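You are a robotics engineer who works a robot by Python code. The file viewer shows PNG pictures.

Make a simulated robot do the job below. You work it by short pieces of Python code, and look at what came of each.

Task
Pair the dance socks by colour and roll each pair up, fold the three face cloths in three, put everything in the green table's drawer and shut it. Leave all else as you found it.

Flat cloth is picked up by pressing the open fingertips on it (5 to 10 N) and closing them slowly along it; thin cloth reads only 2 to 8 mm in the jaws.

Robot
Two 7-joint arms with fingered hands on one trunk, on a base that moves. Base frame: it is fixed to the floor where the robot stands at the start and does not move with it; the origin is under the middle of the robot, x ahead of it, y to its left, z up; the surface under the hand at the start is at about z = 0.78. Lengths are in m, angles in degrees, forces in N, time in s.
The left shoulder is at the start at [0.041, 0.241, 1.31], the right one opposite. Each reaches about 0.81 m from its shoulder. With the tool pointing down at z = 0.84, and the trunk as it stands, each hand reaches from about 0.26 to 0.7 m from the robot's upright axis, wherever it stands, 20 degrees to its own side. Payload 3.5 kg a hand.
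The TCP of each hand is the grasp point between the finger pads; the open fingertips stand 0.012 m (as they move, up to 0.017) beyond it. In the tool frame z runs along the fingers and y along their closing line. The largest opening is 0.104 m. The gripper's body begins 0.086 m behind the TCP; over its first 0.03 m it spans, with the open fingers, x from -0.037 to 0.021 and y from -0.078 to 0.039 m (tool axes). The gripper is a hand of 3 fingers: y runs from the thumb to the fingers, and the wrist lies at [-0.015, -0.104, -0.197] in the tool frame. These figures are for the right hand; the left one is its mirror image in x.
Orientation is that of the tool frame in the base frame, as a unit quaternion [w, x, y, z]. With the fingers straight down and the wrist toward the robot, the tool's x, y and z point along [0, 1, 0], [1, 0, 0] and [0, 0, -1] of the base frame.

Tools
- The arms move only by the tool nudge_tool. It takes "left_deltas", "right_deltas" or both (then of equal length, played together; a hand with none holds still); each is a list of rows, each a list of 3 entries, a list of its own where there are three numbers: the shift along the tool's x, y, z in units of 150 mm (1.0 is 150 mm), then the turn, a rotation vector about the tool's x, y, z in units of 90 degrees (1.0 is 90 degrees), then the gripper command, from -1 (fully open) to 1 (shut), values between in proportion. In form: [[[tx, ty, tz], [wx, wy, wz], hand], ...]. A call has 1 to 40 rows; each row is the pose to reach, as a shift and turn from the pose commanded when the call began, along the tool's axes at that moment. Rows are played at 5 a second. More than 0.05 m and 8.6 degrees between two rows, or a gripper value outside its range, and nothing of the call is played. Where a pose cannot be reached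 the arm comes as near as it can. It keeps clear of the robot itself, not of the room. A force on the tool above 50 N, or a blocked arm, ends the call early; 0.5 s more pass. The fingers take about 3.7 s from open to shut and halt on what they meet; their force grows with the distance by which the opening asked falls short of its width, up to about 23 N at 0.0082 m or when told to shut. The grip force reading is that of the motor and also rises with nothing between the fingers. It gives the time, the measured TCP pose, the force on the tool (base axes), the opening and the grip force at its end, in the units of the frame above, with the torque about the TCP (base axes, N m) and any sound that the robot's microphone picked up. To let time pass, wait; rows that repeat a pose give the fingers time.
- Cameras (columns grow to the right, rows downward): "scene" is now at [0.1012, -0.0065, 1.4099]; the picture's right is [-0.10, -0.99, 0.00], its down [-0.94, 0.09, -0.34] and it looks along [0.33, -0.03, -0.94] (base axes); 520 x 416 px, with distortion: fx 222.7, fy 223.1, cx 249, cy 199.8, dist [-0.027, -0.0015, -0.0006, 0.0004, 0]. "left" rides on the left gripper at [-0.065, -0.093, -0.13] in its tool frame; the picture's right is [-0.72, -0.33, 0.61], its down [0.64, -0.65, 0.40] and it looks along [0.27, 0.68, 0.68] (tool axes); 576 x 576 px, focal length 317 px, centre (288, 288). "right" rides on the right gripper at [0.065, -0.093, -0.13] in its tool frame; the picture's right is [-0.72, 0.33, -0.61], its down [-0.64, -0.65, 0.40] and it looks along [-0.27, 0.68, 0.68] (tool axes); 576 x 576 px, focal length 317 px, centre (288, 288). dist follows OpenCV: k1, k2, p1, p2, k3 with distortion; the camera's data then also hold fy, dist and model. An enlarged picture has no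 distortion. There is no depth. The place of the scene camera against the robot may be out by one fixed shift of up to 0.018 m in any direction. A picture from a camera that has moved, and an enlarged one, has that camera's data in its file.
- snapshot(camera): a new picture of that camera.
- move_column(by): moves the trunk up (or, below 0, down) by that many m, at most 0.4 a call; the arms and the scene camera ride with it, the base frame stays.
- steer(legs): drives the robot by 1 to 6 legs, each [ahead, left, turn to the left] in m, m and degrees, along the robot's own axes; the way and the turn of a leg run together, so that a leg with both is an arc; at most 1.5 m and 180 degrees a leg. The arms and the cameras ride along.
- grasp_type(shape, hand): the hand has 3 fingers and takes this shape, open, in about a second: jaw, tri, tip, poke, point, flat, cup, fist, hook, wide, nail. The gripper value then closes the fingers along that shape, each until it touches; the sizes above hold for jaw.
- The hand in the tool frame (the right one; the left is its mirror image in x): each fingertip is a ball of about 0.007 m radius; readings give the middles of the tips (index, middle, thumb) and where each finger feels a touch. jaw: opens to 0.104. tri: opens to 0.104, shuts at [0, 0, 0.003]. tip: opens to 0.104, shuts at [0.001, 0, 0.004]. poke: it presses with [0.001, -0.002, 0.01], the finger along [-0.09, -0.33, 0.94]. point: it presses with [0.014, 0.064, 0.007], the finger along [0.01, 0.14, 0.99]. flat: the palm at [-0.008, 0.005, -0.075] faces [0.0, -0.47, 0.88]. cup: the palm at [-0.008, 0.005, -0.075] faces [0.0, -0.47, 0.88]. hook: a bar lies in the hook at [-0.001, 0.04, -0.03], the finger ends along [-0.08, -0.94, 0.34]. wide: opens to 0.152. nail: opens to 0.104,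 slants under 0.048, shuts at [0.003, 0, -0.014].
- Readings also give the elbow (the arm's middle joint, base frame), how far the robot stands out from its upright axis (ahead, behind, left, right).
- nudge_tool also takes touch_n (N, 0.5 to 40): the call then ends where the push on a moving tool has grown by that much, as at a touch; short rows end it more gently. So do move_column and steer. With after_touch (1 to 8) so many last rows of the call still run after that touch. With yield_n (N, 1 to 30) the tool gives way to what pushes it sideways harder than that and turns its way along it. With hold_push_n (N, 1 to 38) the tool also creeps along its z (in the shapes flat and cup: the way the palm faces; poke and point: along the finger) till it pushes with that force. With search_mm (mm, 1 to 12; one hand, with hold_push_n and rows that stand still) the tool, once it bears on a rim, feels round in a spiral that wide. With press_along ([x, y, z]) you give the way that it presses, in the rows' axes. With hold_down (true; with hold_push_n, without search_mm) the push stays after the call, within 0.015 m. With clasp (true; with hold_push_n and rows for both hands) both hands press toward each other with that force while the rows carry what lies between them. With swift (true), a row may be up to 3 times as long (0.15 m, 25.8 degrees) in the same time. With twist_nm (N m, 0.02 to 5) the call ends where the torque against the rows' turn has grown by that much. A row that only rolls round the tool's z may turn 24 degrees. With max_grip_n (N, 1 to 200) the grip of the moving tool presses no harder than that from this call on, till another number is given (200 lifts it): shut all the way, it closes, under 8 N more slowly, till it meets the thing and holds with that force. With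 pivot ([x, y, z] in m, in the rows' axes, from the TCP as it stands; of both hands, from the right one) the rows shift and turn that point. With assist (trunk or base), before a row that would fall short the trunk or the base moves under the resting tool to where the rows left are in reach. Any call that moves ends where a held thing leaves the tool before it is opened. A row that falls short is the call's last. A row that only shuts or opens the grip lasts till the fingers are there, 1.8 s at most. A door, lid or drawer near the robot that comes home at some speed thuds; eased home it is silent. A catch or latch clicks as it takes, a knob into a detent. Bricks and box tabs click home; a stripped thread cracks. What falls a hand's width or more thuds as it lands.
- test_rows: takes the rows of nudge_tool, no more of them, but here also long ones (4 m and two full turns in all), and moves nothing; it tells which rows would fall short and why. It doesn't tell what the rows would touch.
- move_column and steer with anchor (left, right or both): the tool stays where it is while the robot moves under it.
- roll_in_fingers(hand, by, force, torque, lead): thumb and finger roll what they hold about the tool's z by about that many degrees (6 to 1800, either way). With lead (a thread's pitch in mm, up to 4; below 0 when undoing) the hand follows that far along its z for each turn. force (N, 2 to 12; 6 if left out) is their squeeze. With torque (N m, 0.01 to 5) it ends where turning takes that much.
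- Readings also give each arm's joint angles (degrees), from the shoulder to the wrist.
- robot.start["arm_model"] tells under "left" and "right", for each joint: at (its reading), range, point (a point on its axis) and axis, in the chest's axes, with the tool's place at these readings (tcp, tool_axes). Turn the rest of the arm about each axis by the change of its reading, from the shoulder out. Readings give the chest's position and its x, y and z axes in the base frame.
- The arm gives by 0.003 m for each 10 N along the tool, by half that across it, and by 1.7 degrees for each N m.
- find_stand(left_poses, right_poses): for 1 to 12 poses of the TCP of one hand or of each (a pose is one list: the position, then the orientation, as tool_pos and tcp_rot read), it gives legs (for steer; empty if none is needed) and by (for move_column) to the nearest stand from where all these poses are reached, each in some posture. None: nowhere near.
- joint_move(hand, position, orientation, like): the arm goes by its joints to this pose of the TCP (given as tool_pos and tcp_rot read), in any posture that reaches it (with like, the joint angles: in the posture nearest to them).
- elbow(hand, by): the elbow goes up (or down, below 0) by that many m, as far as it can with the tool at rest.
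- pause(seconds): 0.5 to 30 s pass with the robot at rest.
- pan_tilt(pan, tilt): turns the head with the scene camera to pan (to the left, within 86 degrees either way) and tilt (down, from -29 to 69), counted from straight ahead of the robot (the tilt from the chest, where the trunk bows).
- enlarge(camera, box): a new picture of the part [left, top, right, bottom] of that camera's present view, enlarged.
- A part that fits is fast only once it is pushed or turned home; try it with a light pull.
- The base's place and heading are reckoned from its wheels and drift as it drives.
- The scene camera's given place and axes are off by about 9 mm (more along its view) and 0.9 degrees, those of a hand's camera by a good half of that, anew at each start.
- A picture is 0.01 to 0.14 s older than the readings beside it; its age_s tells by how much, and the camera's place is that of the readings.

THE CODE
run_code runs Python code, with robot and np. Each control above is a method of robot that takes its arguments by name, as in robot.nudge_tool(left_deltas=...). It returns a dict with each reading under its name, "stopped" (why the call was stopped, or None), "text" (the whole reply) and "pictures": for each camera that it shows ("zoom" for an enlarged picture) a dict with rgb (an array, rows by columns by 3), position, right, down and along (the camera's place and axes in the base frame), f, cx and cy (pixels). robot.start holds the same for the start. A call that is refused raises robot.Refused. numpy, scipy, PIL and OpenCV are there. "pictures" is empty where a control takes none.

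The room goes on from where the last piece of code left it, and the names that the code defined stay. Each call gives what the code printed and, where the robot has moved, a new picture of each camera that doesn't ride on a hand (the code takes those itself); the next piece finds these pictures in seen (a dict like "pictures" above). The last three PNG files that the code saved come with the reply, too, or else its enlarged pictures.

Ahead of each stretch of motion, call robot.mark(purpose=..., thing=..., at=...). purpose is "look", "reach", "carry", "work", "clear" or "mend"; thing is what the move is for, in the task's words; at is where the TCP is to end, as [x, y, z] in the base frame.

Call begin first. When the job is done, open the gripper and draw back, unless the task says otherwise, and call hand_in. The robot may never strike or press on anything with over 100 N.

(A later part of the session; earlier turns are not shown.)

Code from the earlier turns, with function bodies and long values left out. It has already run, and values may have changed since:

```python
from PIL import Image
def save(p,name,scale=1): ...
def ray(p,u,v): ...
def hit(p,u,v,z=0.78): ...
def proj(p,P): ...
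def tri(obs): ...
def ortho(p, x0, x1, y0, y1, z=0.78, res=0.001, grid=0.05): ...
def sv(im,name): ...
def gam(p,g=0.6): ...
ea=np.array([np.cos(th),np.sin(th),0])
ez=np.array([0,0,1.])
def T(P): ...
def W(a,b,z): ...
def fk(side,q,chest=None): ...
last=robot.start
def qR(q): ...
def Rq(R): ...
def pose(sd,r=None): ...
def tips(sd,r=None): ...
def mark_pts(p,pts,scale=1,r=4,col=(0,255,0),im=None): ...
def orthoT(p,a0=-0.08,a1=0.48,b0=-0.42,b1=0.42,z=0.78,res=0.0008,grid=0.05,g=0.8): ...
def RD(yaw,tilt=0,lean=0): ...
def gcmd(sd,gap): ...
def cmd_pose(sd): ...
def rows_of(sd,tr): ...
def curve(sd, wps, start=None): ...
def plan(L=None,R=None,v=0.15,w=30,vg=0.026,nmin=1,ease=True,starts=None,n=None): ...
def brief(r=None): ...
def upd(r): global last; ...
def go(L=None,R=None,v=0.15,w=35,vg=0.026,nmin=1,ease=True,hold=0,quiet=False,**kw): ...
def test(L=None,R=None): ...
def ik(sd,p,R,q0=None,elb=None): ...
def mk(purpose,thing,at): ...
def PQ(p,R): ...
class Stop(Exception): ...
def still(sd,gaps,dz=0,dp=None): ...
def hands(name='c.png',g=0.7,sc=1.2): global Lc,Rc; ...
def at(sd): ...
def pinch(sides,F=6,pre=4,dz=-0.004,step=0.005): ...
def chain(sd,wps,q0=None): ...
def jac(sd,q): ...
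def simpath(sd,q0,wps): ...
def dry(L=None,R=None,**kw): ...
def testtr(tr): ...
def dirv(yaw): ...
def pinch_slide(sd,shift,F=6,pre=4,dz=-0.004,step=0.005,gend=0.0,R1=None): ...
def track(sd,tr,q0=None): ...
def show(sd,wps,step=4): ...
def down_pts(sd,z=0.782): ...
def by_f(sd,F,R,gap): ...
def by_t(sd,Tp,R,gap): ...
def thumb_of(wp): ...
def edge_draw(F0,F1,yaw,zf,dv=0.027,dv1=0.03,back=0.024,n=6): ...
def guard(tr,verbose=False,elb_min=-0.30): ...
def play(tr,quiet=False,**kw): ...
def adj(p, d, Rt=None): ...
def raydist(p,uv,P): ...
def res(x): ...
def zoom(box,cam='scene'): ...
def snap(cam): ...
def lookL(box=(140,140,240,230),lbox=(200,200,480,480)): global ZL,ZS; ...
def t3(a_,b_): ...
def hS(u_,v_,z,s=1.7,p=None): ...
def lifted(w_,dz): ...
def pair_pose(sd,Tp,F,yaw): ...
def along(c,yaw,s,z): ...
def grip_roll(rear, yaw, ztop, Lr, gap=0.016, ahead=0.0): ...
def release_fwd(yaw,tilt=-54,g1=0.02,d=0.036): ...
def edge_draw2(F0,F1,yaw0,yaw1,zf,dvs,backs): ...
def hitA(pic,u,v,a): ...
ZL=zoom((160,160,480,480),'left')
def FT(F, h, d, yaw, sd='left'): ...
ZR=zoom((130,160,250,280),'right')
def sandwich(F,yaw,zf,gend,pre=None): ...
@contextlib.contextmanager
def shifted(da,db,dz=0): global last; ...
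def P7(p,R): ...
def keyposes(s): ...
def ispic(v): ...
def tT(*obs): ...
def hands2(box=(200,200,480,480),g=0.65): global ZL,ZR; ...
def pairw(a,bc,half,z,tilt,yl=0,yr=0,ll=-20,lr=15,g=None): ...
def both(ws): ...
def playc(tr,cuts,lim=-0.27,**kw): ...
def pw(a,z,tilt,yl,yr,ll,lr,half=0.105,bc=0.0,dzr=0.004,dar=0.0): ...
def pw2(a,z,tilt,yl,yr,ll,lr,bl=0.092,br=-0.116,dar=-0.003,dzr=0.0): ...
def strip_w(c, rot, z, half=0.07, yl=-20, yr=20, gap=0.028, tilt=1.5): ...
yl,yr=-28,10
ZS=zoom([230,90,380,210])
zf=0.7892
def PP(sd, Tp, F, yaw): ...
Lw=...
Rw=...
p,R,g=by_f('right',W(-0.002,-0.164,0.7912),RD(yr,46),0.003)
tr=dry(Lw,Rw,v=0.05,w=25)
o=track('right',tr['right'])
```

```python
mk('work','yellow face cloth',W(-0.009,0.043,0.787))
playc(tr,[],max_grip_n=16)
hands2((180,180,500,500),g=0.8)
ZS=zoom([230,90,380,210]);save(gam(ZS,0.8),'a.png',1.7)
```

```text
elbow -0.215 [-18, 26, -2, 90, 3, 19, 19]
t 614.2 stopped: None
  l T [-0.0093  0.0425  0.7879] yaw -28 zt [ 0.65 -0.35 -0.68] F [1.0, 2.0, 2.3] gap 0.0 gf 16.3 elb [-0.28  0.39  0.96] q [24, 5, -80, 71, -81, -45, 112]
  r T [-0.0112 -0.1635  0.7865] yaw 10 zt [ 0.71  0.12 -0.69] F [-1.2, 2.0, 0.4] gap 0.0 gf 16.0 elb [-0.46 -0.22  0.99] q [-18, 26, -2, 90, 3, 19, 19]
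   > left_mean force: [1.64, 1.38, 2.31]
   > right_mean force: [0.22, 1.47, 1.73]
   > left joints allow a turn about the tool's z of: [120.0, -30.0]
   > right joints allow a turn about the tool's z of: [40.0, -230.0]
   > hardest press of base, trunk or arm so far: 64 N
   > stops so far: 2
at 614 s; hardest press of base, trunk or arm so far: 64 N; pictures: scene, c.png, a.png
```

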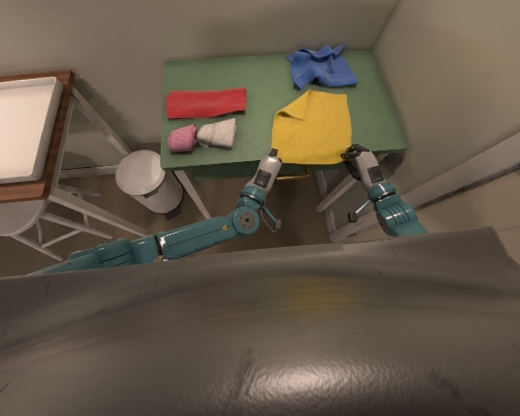

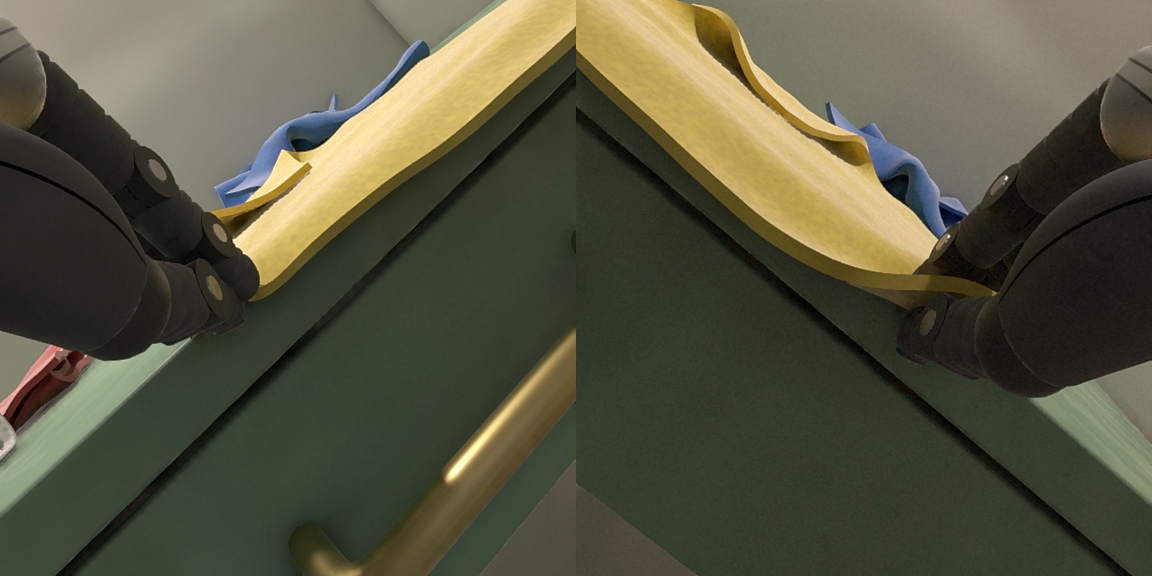

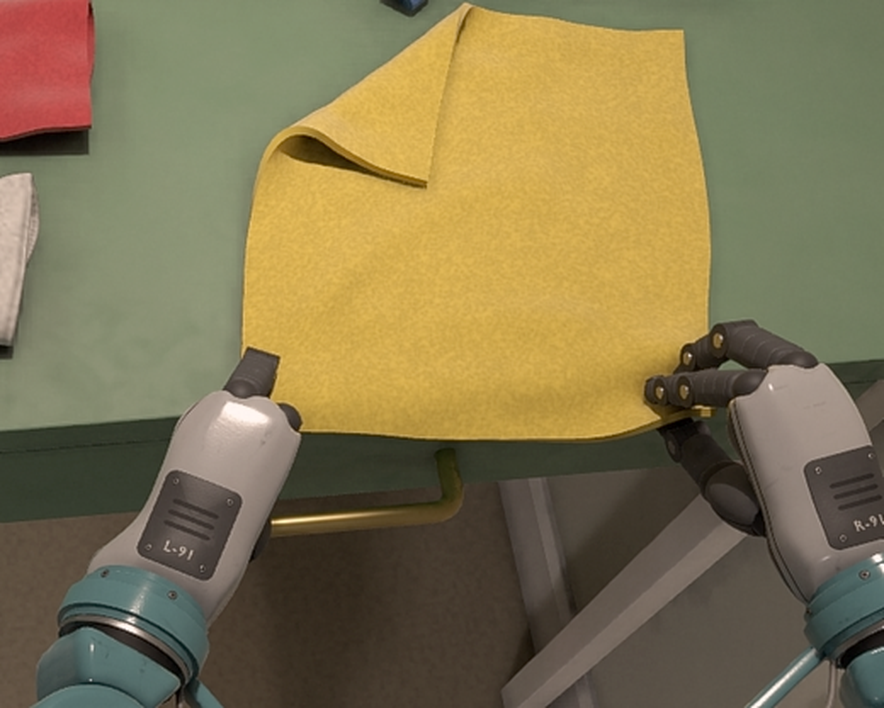

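```python
def pw3(a,z,tilt,yl,yr,ll,lr,bl,sep=0.206,dar=0.0,dzr=0.0):
    return (W(a,bl,z),RD(yl,tilt,ll),None),(W(a+dar,bl-sep,z+dzr),RD(yr,tilt,lr),None)
ws=[pw3(0.002,0.83,36,-28,10,0,0,0.044,dar=0.0,dzr=-0.003),pw3(0.05,0.92,24,-22,9,-9,3,0.055,dzr=-0.007),pw3(0.13,1.015,16,-14,6,-17,9,0.070,dzr=-0.010),pw3(0.195,1.066,12,-9,4,-20,12,0.078,dzr=-0.010),pw3(0.232,1.070,12,-8,4,-20,12,0.080,dzr=-0.010)]
Lw,Rw=both(ws)
tr=dry(Lw,Rw,v=[0.08,0.13,0.13,0.10,0.06],w=25)
o=track('right',tr['right']);print(np.array([np.r_[x[1],x[0]] for x in o])[::2].round(2).tolist())
testtr(tr)
```

```text
left n 20 elbow b 0.36..0.42 zmin 0.96 wrist amax 0.11 bmin 0.15 zmin 0.86 cam zmin 0.820 err 0.000 qmin [ 24  -3 -79  58 -76 -66  45] qmax [ 73  10 -50  99  31 -42 106]
right n 20 elbow b -0.32..-0.22 zmin 0.99 wrist amax 0.09 bmin -0.21 zmin 0.86 cam zmin 0.820 err 0.000 qmin [-20  27 -27  78   3 -68  16] qmax [ 59  52  -2 118  49  15  30]
Traceback (most recent call last):
  File "code246", line 5, in <module>
    tr=dry(Lw,Rw,v=[0.08,0.13,0.13,0.10,0.06],w=25)
  File "code26", line 17, in dry
    tr=plan(L,R,**kw);guard(tr,True);return tr
                      ~~~~~^^^^^^^^^
  File "code41", line 10, in guard
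    raise Stop('guard %s: elbow b %.3f..%.3f wrist b %.3f a %.3f cam %s'%(sd,eb_,ebm,wr[:,1].min(),wr[:,0].max(),cam.min(0)))
Stop: guard right: elbow b -0.319..-0.221 wrist b -0.214 a 0.095 cam [-0.17623567 -0.12636189  0.82013663]
at 614 s; hardest press of base, trunk or arm so far: 64 N; pictures: none, as the robot has not moved
```

```python
w0=[pw3(0.0,0.82,38,-28,10,0,0,0.044,dzr=-0.003),pw3(0.012,0.855,29,-26,10,-2,0,0.047,dzr=-0.004)]
L0_,R0w=both(w0)
tr=dry(L0_,R0w,v=0.08,w=25)
mk('work','yellow face cloth',W(0.232,0.08,1.07))
playc(tr,[])
r=upd(robot.elbow(hand='right',by=-0.06));brief()
tr=dry(Lw[1:],Rw[1:],v=[0.13,0.13,0.10,0.06],w=25)
o=track('right',tr['right']);print(np.array([np.r_[x[1],x[0]] for x in o])[::2].round(2).tolist())
testtr(tr)
```

```text
left n 6 elbow b 0.40..0.41 zmin 0.96 wrist amax -0.15 bmin 0.15 zmin 0.86 cam zmin 0.820 err 0.000 qmin [ 24   6 -79  74 -76 -52  66] qmax [ 32   8 -74  94 -27 -42 106]
right n 6 elbow b -0.28..-0.22 zmin 0.99 wrist amax -0.17 bmin -0.21 zmin 0.86 cam zmin 0.820 err 0.000 qmin [-19  27  -5  93   3 -20  20] qmax [-16  41  -2 113  11  15  27]
elbow -0.282 [-16, 41, -5, 113, 12, -20, 27]
t 615.9 stopped: None
  l T [0.0126 0.0476 0.8542] yaw -27 zt [ 0.42 -0.24 -0.88] F [1.4, 0.6, -1.1] gap 0.0 gf 15.9 elb [-0.24  0.41  0.98] q [32, 8, -74, 94, -27, -52, 66]
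  r T [ 0.0128 -0.1588  0.851 ] yaw 10 zt [ 0.47  0.09 -0.88] F [0.1, 1.0, -0.4] gap 0.0 gf 15.9 elb [-0.43 -0.28  1.03] q [-16, 41, -5, 113, 12, -20, 27]
   > left joints allow a turn about the tool's z of: [150.0, -30.0]
   > right joints allow a turn about the tool's z of: [40.0, -40.0]
   > hardest press of base, trunk or arm so far: 64 N
   > stops so far: 2
t 617.2 stopped: None
  l T [0.0123 0.0479 0.8539] yaw -27 zt [ 0.42 -0.24 -0.88] F [0.5, 0.7, -0.2] gap 0.0 gf 16.2 elb [-0.24  0.41  0.98] q [32, 8, -74, 94, -28, -52, 66]
  r T [ 0.0128 -0.1586  0.8509] yaw 10 zt [ 0.48  0.09 -0.87] F [0.5, 0.6, -1.1] gap 0.0 gf 16.1 elb [-0.45 -0.17  0.97] q [-14, 16, 13, 113, 45, -34, -28]
   > hardest press of base, trunk or arm so far: 64 N
   > stops so far: 2
left n 17 elbow b 0.36..0.42 zmin 0.99 wrist amax 0.11 bmin 0.15 zmin 0.99 cam zmin 0.938 err 0.000 qmin [ 33  -4 -73  59 -24 -66  44] qmax [ 73   9 -49  99  30 -53  64]
right n 17 elbow b -0.18..-0.17 zmin 0.96 wrist amax 0.09 bmin -0.21 zmin 0.99 cam zmin 0.932 err 0.000 qmin [-12  15   0  78  29 -84 -26] qmax [ 54  19  14 118  43 -38   1]
[[-0.44, -0.17, 0.97, -12.07, 15.5, 13.65, 114.1, 43.06, -37.62, -25.52], [-0.4, -0.17, 0.96, -4.12, 15.53, 14.24, 117.53, 37.09, -51.19, -17.12], [-0.35, -0.18, 0.96, 6.0, 16.98, 12.77, 117.34, 34.09, -63.07, -9.99], [-0.29, -0.18, 0.98, 17.66, 18.36, 10.02, 113.52, 32.73, -72.87, -4.42], [-0.24, -0.18, 1.0, 28.72, 18.84, 7.04, 107.0, 32.09, -79.51, -0.93], [-0.2, -0.18, 1.03, 38.38, 18.54, 4.44, 99.51, 31.2, -82.88, 0.87], [-0.17, -0.18, 1.05, 46.31, 17.78, 2.42, 90.74, 30.39, -83.69, 1.34], [-0.15, -0.17, 1.07, 50.82, 16.94, 1.02, 83.37, 29.64, -81.09, -0.01], [-0.14, -0.17, 1.08, 53.6, 16.41, 0.28, 78.33, 29.27, -78.99, -1.16]]
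every row is in reach
at 617 s; hardest press of base, trunk or arm so far: 64 N; pictures: scene
```

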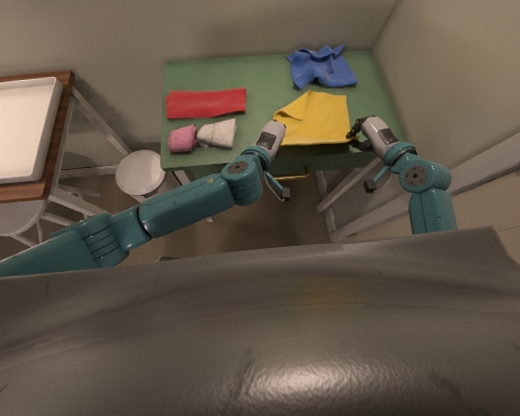

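```python
playc(tr,[])
hands()
ZS=zoom([170,0,420,200]);save(gam(ZS,0.7),'a.png',1.7)
```

```text
elbow -0.17 [54, 17, 0, 78, 29, -79, -1]
t 621.3 stopped: None
  l T [0.2322 0.0797 1.0694] yaw -12 zt [ 0.15 -0.37 -0.92] F [2.0, 0.5, -0.4] gap 0.0 gf 15.5 elb [-0.09  0.37  1.16] q [75, -2, -55, 58, 34, -57, 48]
  r T [ 0.2321 -0.1274  1.0595] yaw 6 zt [ 0.19  0.22 -0.96] F [-0.4, 0.6, -0.8] gap 0.0 gf 15.9 elb [-0.14 -0.17  1.08] q [54, 17, 0, 78, 29, -79, -1]
   > left joints allow a turn about the tool's z of: [50.0, -50.0]
   > right joints allow a turn about the tool's z of: [100.0, -60.0]
   > hardest press of base, trunk or arm so far: 64 N
   > stops so far: 2
at 622 s; hardest press of base, trunk or arm so far: 64 N; pictures: scene, c.png, a.png
```

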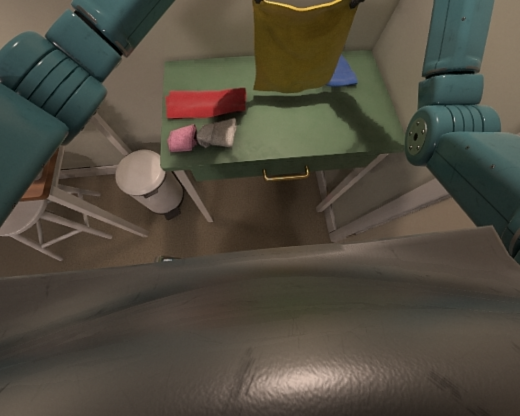

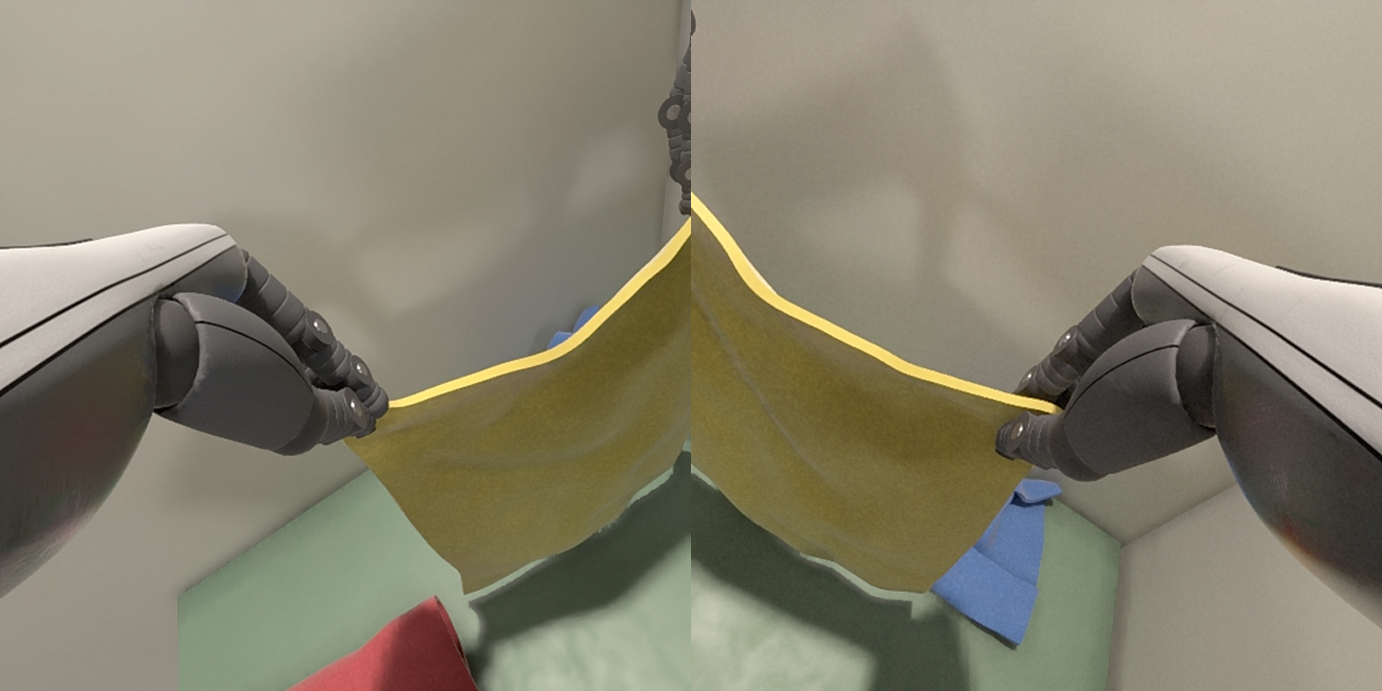

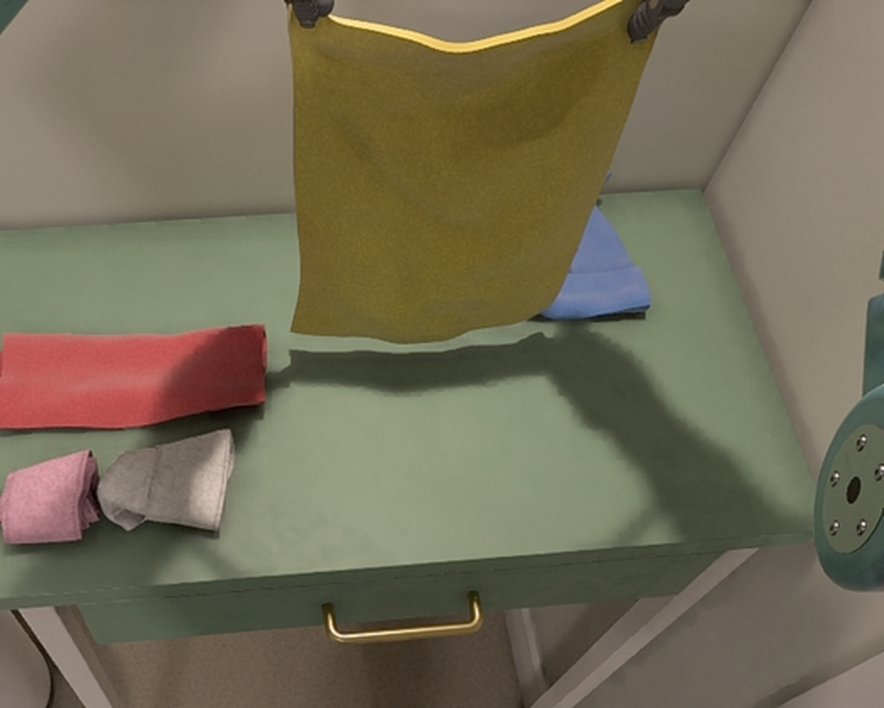

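```python
PL=snap('left');PR=snap('right')
tT((PL,465/1.2,593/1.2),(ZS,291/1.7,331/1.7))
tT((PR,236/1.2,592/1.2),(ZS,548/1.7,309/1.7))
sp=0.212
ws=[pw3(0.228,1.045,14,-9,4,-20,12,0.081,sp,0.0,-0.011),pw3(0.19,1.017,17,-11,5,-20,12,0.082,sp,0.002,-0.010),pw3(0.135,0.97,20,-14,6,-18,11,0.082,sp,0.004,-0.008),pw3(0.075,0.915,23,-17,7,-16,10,0.082,sp,0.005,-0.007),pw3(0.025,0.868,24,-19,8,-14,9,0.082,sp,0.005,-0.007)]
Lw,Rw=both(ws)
tr=dry(Lw,Rw,v=[0.06,0.10,0.11,0.11,0.10]);testtr(tr)
```

```text
[0.2402 0.0841 0.8062] [0.0028 0.0028]
[ 0.2543 -0.165   0.7937] [0.0044 0.0044]
left n 16 elbow b 0.37..0.45 zmin 0.99 wrist amax 0.10 bmin 0.18 zmin 1.00 cam zmin 0.960 err 0.000 qmin [ 34  -1 -68  59 -13 -56  48] qmax [ 75  15 -55 100  34 -49  67]
right n 16 elbow b -0.18..-0.17 zmin 0.96 wrist amax 0.09 bmin -0.20 zmin 0.99 cam zmin 0.950 err 0.000 qmin [ -7  14   0  78  30 -78 -20] qmax [ 53  17  12 113  43 -46  -2]
every row is in reach
at 622 s; hardest press of base, trunk or arm so far: 64 N; pictures: scene
```

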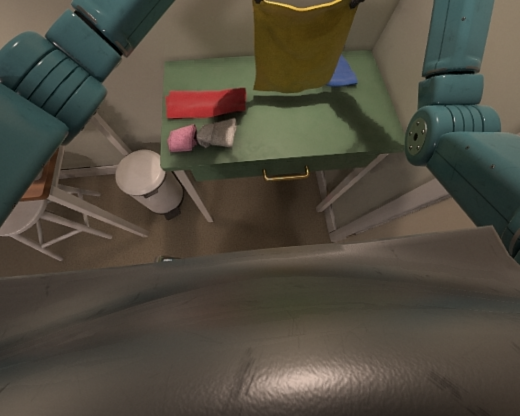

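```python
mk('work','yellow face cloth',W(0.025,0.082,0.868))
playc(tr,[])
hands()
ZS=zoom([200,60,380,204]);sv(orthoT(ZS,a0=-0.1,a1=0.32,b0=-0.27,b1=0.23,z=0.783,res=0.0005),'a.png')
```

```text
elbow -0.167 [-7, 15, 12, 113, 43, -46, -19]
t 625.6 stopped: None
  l T [0.025  0.0827 0.8684] yaw -25 zt [ 0.3  -0.36 -0.89] F [1.7, 0.2, -0.2] gap 0.0 gf 16.0 elb [-0.24  0.45  0.99] q [33, 15, -68, 100, -13, -49, 66]
  r T [ 0.0298 -0.1292  0.8612] yaw 11 zt [ 0.37  0.21 -0.9 ] F [0.3, 0.4, -0.5] gap 0.0 gf 16.6 elb [-0.41 -0.17  0.96] q [-7, 15, 12, 113, 43, -46, -19]
   > left joints allow a turn about the tool's z of: [190.0, -50.0]
   > right joints allow a turn about the tool's z of: [20.0, -270.0]
   > hardest press of base, trunk or arm so far: 64 N
   > stops so far: 2
at 626 s; hardest press of base, trunk or arm so far: 64 N; pictures: scene, c.png, a.png
```

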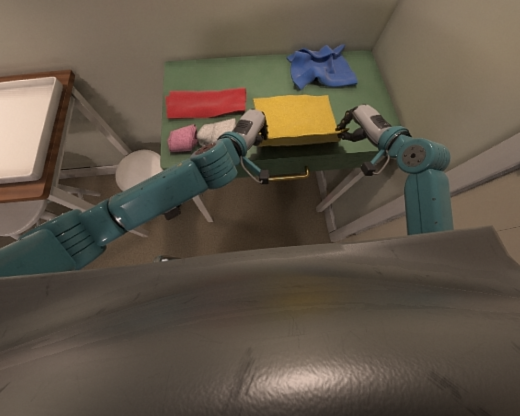

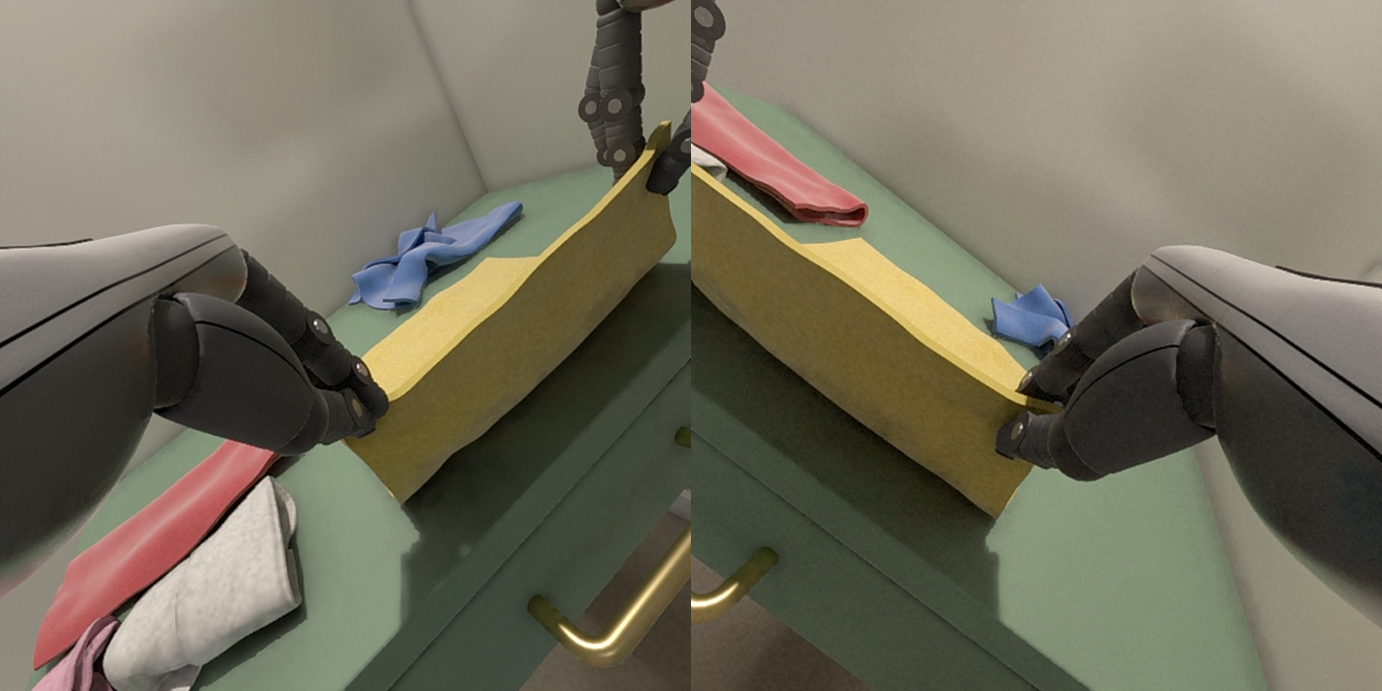

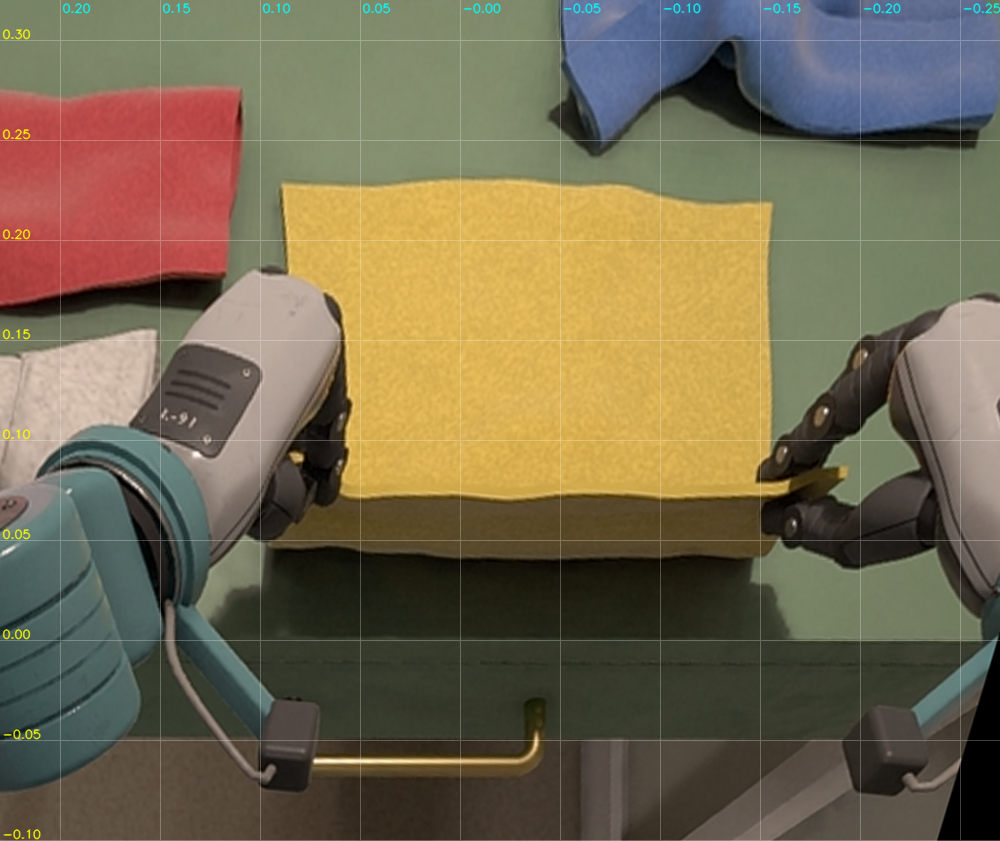

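```python
ws=[pw3(0.060,0.860,10,-13,6,-15,9,0.081,sp,-0.004,-0.007),pw3(0.098,0.837,-4,-7,3,-17,9,0.080,sp,-0.013,-0.004),pw3(0.119,0.809,-14,-3,0,-18,9,0.079,sp,-0.017,0.0)]
Lw,Rw=both(ws)
tr=dry(Lw,Rw,v=0.08,w=30);testtr(tr)
playc(tr,[])
hands()
ZS=zoom([200,60,380,204]);sv(orthoT(ZS,a0=-0.05,a1=0.30,b0=-0.27,b1=0.23,z=0.788,res=0.0005),'a.png')
```

```text
left n 9 elbow b 0.33..0.45 zmin 0.99 wrist amax 0.07 bmin 0.16 zmin 1.00 cam zmin 0.966 err 0.000 qmin [ 35  -9 -67  43  -9 -59  49] qmax [ 55  14 -57  99  32 -51  65]
right n 9 elbow b -0.17..-0.16 zmin 0.96 wrist amax 0.05 bmin -0.20 zmin 1.00 cam zmin 0.956 err 0.000 qmin [ -4  14   1  76  21 -78 -17] qmax [ 30  15  12 112  40 -50   0]
every row is in reach
elbow -0.154 [30, 13, 1, 76, 20, -79, 0]
t 628.0 stopped: None
  l T [0.1191 0.0792 0.8091] yaw 1 zt [-0.25 -0.29 -0.92] F [1.5, -0.6, 1.0] gap 0.0 gf 16.4 elb [-0.14  0.33  1.08] q [58, -7, -66, 42, 39, -53, 52]
  r T [ 0.1025 -0.1334  0.8097] yaw -2 zt [-0.24  0.15 -0.96] F [0.6, 0.5, -0.1] gap 0.0 gf 16.0 elb [-0.23 -0.15  0.99] q [30, 13, 1, 76, 20, -79, 0]
   > left joints allow a turn about the tool's z of: [30.0, -20.0]
   > right joints allow a turn about the tool's z of: [90.0, -60.0]
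   > hardest press of base, trunk or arm so far: 64 N
   > stops so far: 2
at 628 s; hardest press of base, trunk or arm so far: 64 N; pictures: scene, c.png, a.png
```

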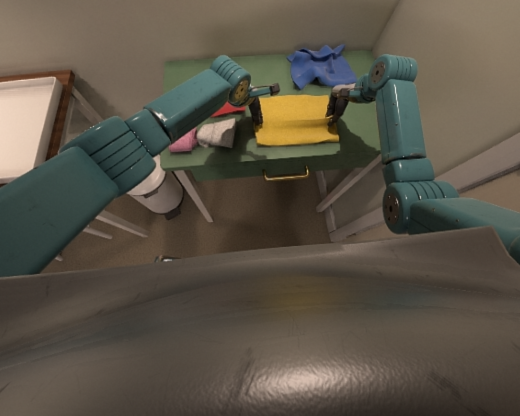

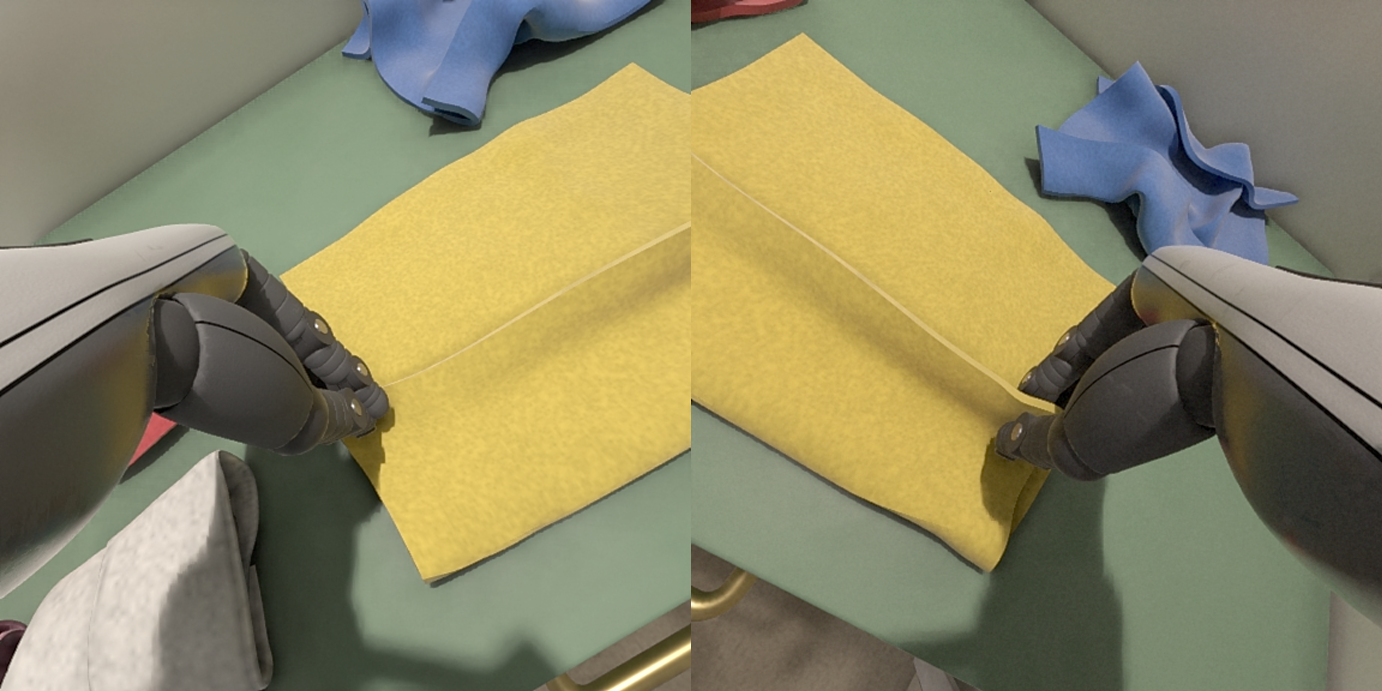

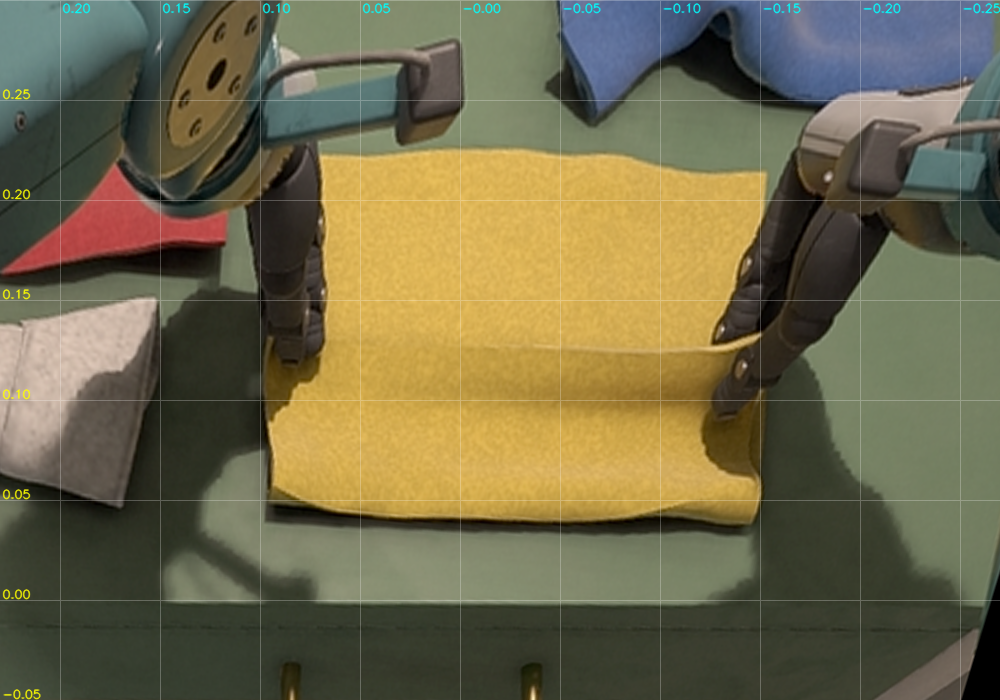

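```python
def release1(endL,endR):
    ww={}
    for sd,s,e in (('left',1,endL),('right',-1,endR)):
        p,R=pose(sd);Tp=tips(sd)[2]
        w1=by_t(sd,Tp+0.002*ea,R,0.014)
        w2=by_t(sd,Tp+0.007*ea+0.009*ez,RD(0,-10,-s*10),0.026)
        w3=(W(e[0],e[1],0.838),RD(-s*3,0,0),0.038)
        ww[sd]=[w1,w2,w3]
    return ww
ww=release1((0.115,0.070),(0.103,-0.137))
mk('clear','yellow face cloth',W(0.115,0.07,0.838))
tr=dry(ww['left'],ww['right'],v=0.05,w=25);testtr(tr)
play(tr,quiet=True,max_grip_n=200)
mk('reach','yellow face cloth',W(0.192,0.07,0.838))
r=upd(robot.steer(legs=[[0.08,0.0,0]]));brief();print(r['robot x, y, heading'])
hands()
ZS=zoom([200,80,380,224]);sv(orthoT(ZS,a0=-0.05,a1=0.30,b0=-0.27,b1=0.23,z=0.784,res=0.0005),'a.png')
```

```text
left n 10 elbow b 0.30..0.33 zmin 1.08 wrist amax 0.08 bmin 0.09 zmin 1.01 cam zmin 0.967 err 0.000 qmin [ 59 -14 -79  29  18 -66  47] qmax [ 63  -8 -64  54  42 -49  69]
right n 10 elbow b -0.16..-0.15 zmin 0.97 wrist amax 0.05 bmin -0.18 zmin 1.02 cam zmin 0.964 err 0.000 qmin [ 21  13   0  74  15 -78  -1] qmax [ 31  14   2  93  21 -71   0]
every row is in reach
t 633.5 stopped: None
  l T [0.1958 0.0709 0.8375] yaw -3 zt [ 0. -0. -1.] F [0.6, -0.2, 0.9] gap 0.0376 gf 0.0 elb [-0.05  0.32  1.1 ] q [66, -8, -89, 54, 26, -64, 74]
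  r T [ 0.1842 -0.1368  0.8376] yaw 3 zt [ 0. -0. -1.] F [0.0, 0.0, 0.0] gap 0.0391 gf 0.0 elb [-0.19 -0.16  0.98] q [20, 14, 0, 93, 15, -71, -2]
   > hardest press of base, trunk or arm so far: 64 N
   > stops so far: 2
[-0.0359, 0.1532, -9.9]
at 634 s; hardest press of base, trunk or arm so far: 64 N; pictures: scene, c.png, a.png
```

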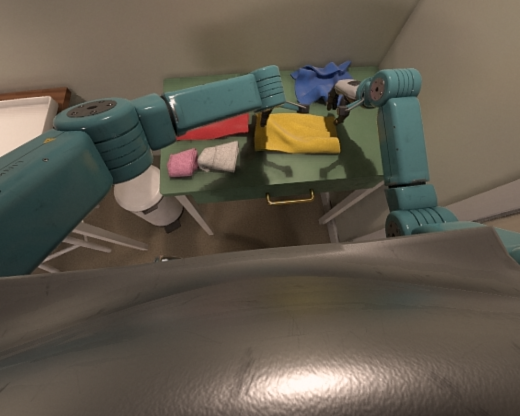

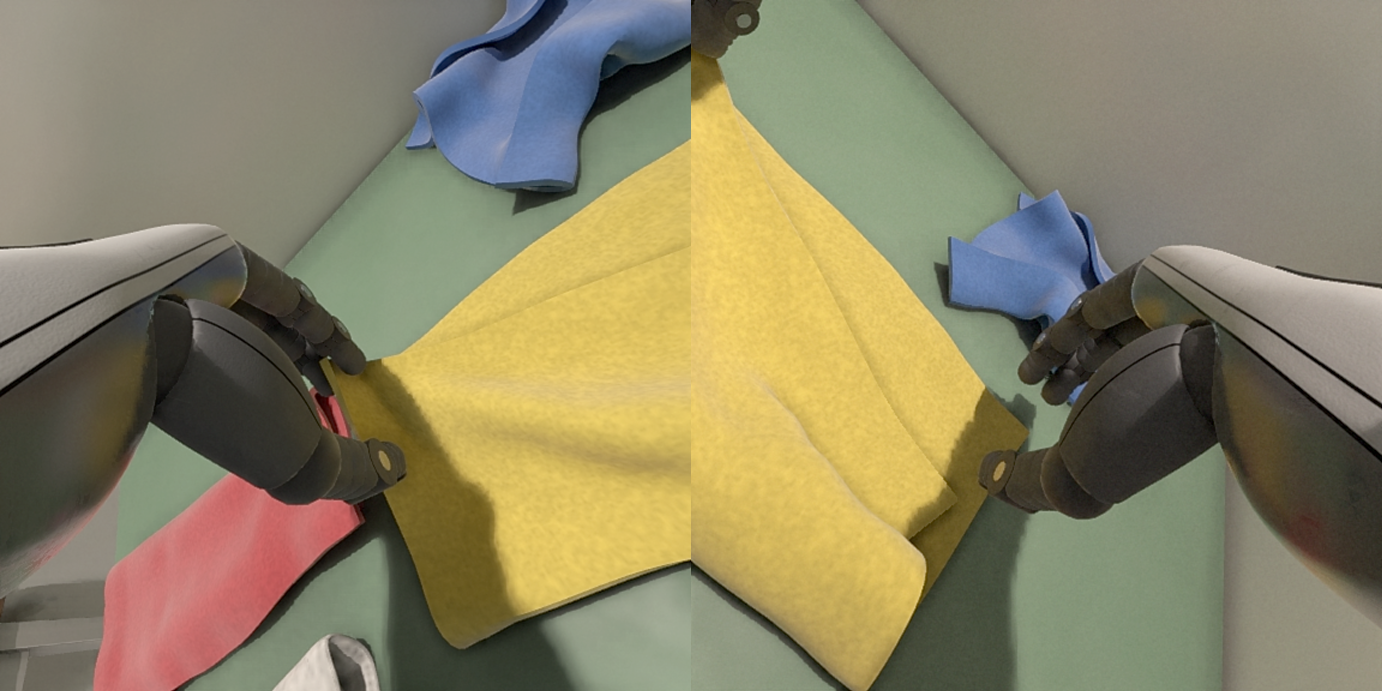

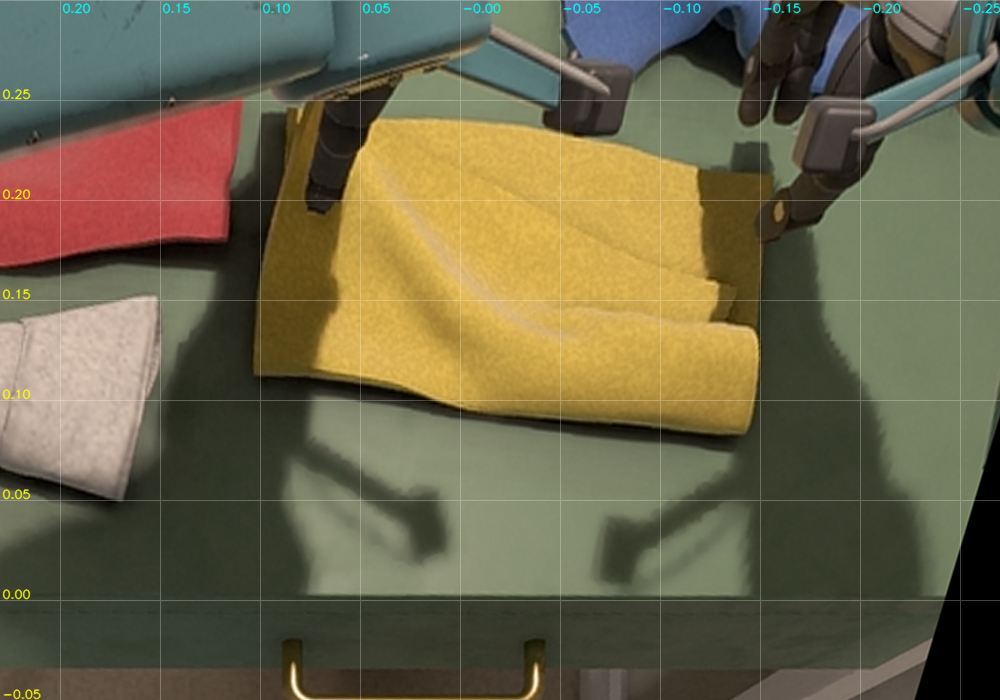

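```python
ZL=zoom((230,260,370,400),'left');ZR=zoom((120,330,370,576),'right')
sv(np.hstack([np.asarray(Image.fromarray(np.asarray(gam(z_,0.7)['rgb'])).resize((640,640))) for z_ in (ZL,ZR)]),'c.png')
ZS=zoom([290,105,360,161]);save(gam(ZS,0.8),'a.png',1.7)
ZR2=zoom((0,0,120,120),'right');save(gam(ZR2,0.7),'b.png',1.0)
print(last['left_fingertips'],[T(x).round(3) for x in tips('left')])
```

```text
[[-0.0067, 0.0258, 0.0047], [0.0106, 0.026, 0.0044], [0.0003, -0.0272, 0.0033]] [array([0.221, 0.063, 0.833]), array([0.222, 0.08 , 0.833]), array([0.169, 0.073, 0.834])]
at 634 s; hardest press of base, trunk or arm so far: 64 N; pictures: c.png, a.png, b.png
```

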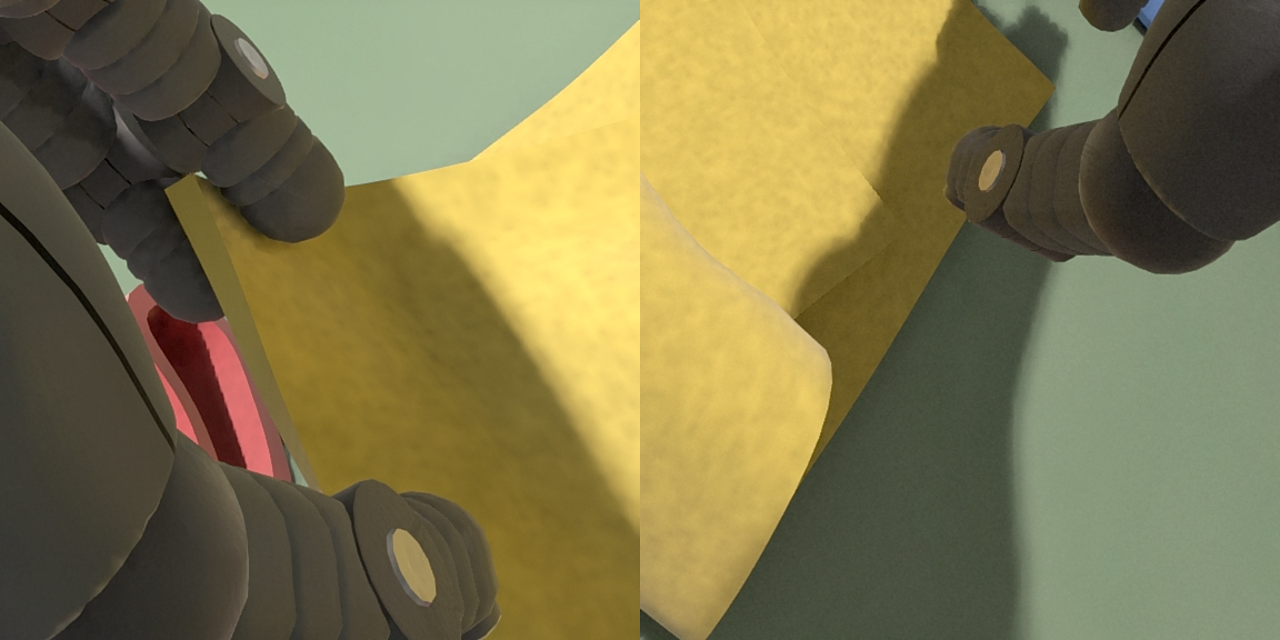

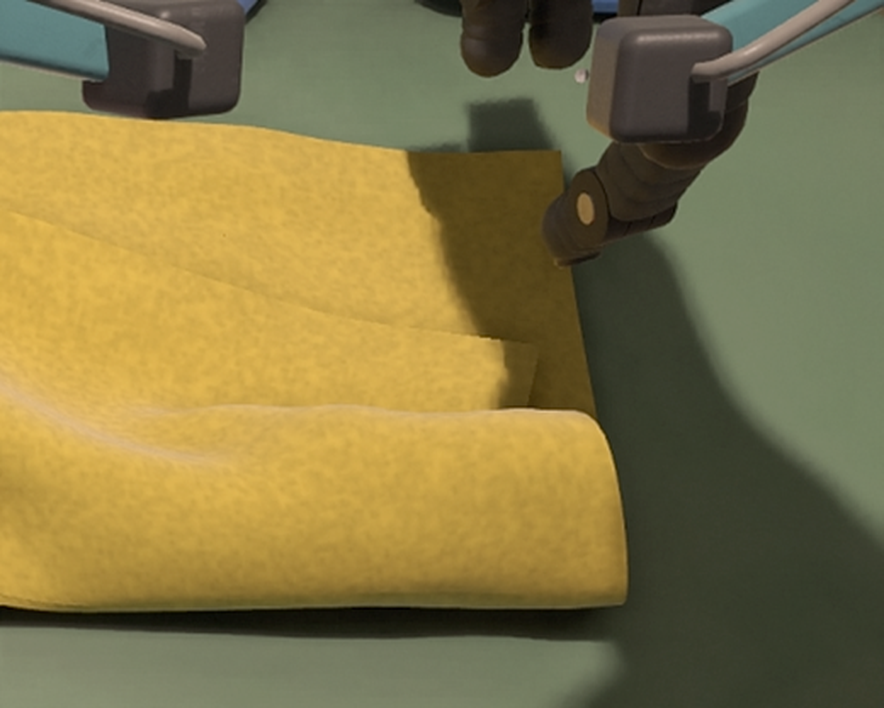

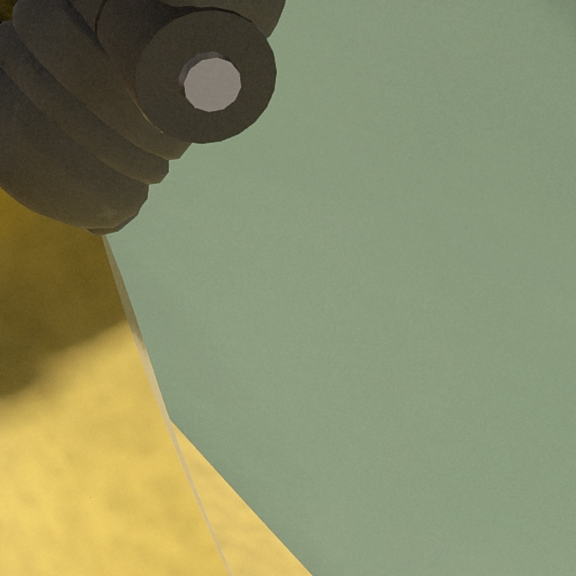

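```python
mk('mend','yellow face cloth',W(0.03,0.08,0.87))
Lw=[by_f('left',W(0.21,0.073,0.845),RD(-4,3,-2),0.015),by_f('left',W(0.18,0.076,0.872),RD(-6,8,-5),0.0),by_f('left',W(0.11,0.08,0.895),RD(-10,15,-9),0.0),by_f('left',W(0.04,0.082,0.872),RD(-15,22,-12),0.0)]
tr=dry(Lw,None,v=0.08,w=25);testtr(tr)
play(tr,max_grip_n=14)
hands()
ZS=zoom([200,80,380,224]);save(gam(ZS,0.8),'a.png',1.7)
```

```text
left n 18 elbow b 0.33..0.45 zmin 1.05 wrist amax 0.09 bmin 0.09 zmin 1.01 cam zmin 0.967 err 0.000 qmin [  55   -8 -102   55  -15  -76   75] qmax [ 66  16 -89 112  26 -63  99]
every row is in reach
t 637.7 stopped: None
  l T [0.0313 0.0826 0.8734] yaw -20 zt [ 0.3  -0.3  -0.91] F [1.5, 0.6, -0.5] gap 0.0 gf 13.8 elb [-0.08  0.45  1.05] q [55, 16, -102, 112, -15, -75, 99]
  r T [ 0.1839 -0.1366  0.8377] yaw 3 zt [ 0. -0. -1.] F [0.1, 0.3, -0.3] gap 0.0391 gf 0.0 elb [-0.19 -0.16  0.98] q [20, 14, 0, 93, 15, -71, -2]
   > left joints allow a turn about the tool's z of: [350.0, -80.0]
   > hardest press of base, trunk or arm so far: 64 N
   > stops so far: 2
at 638 s; hardest press of base, trunk or arm so far: 64 N; pictures: scene, c.png, a.png
```

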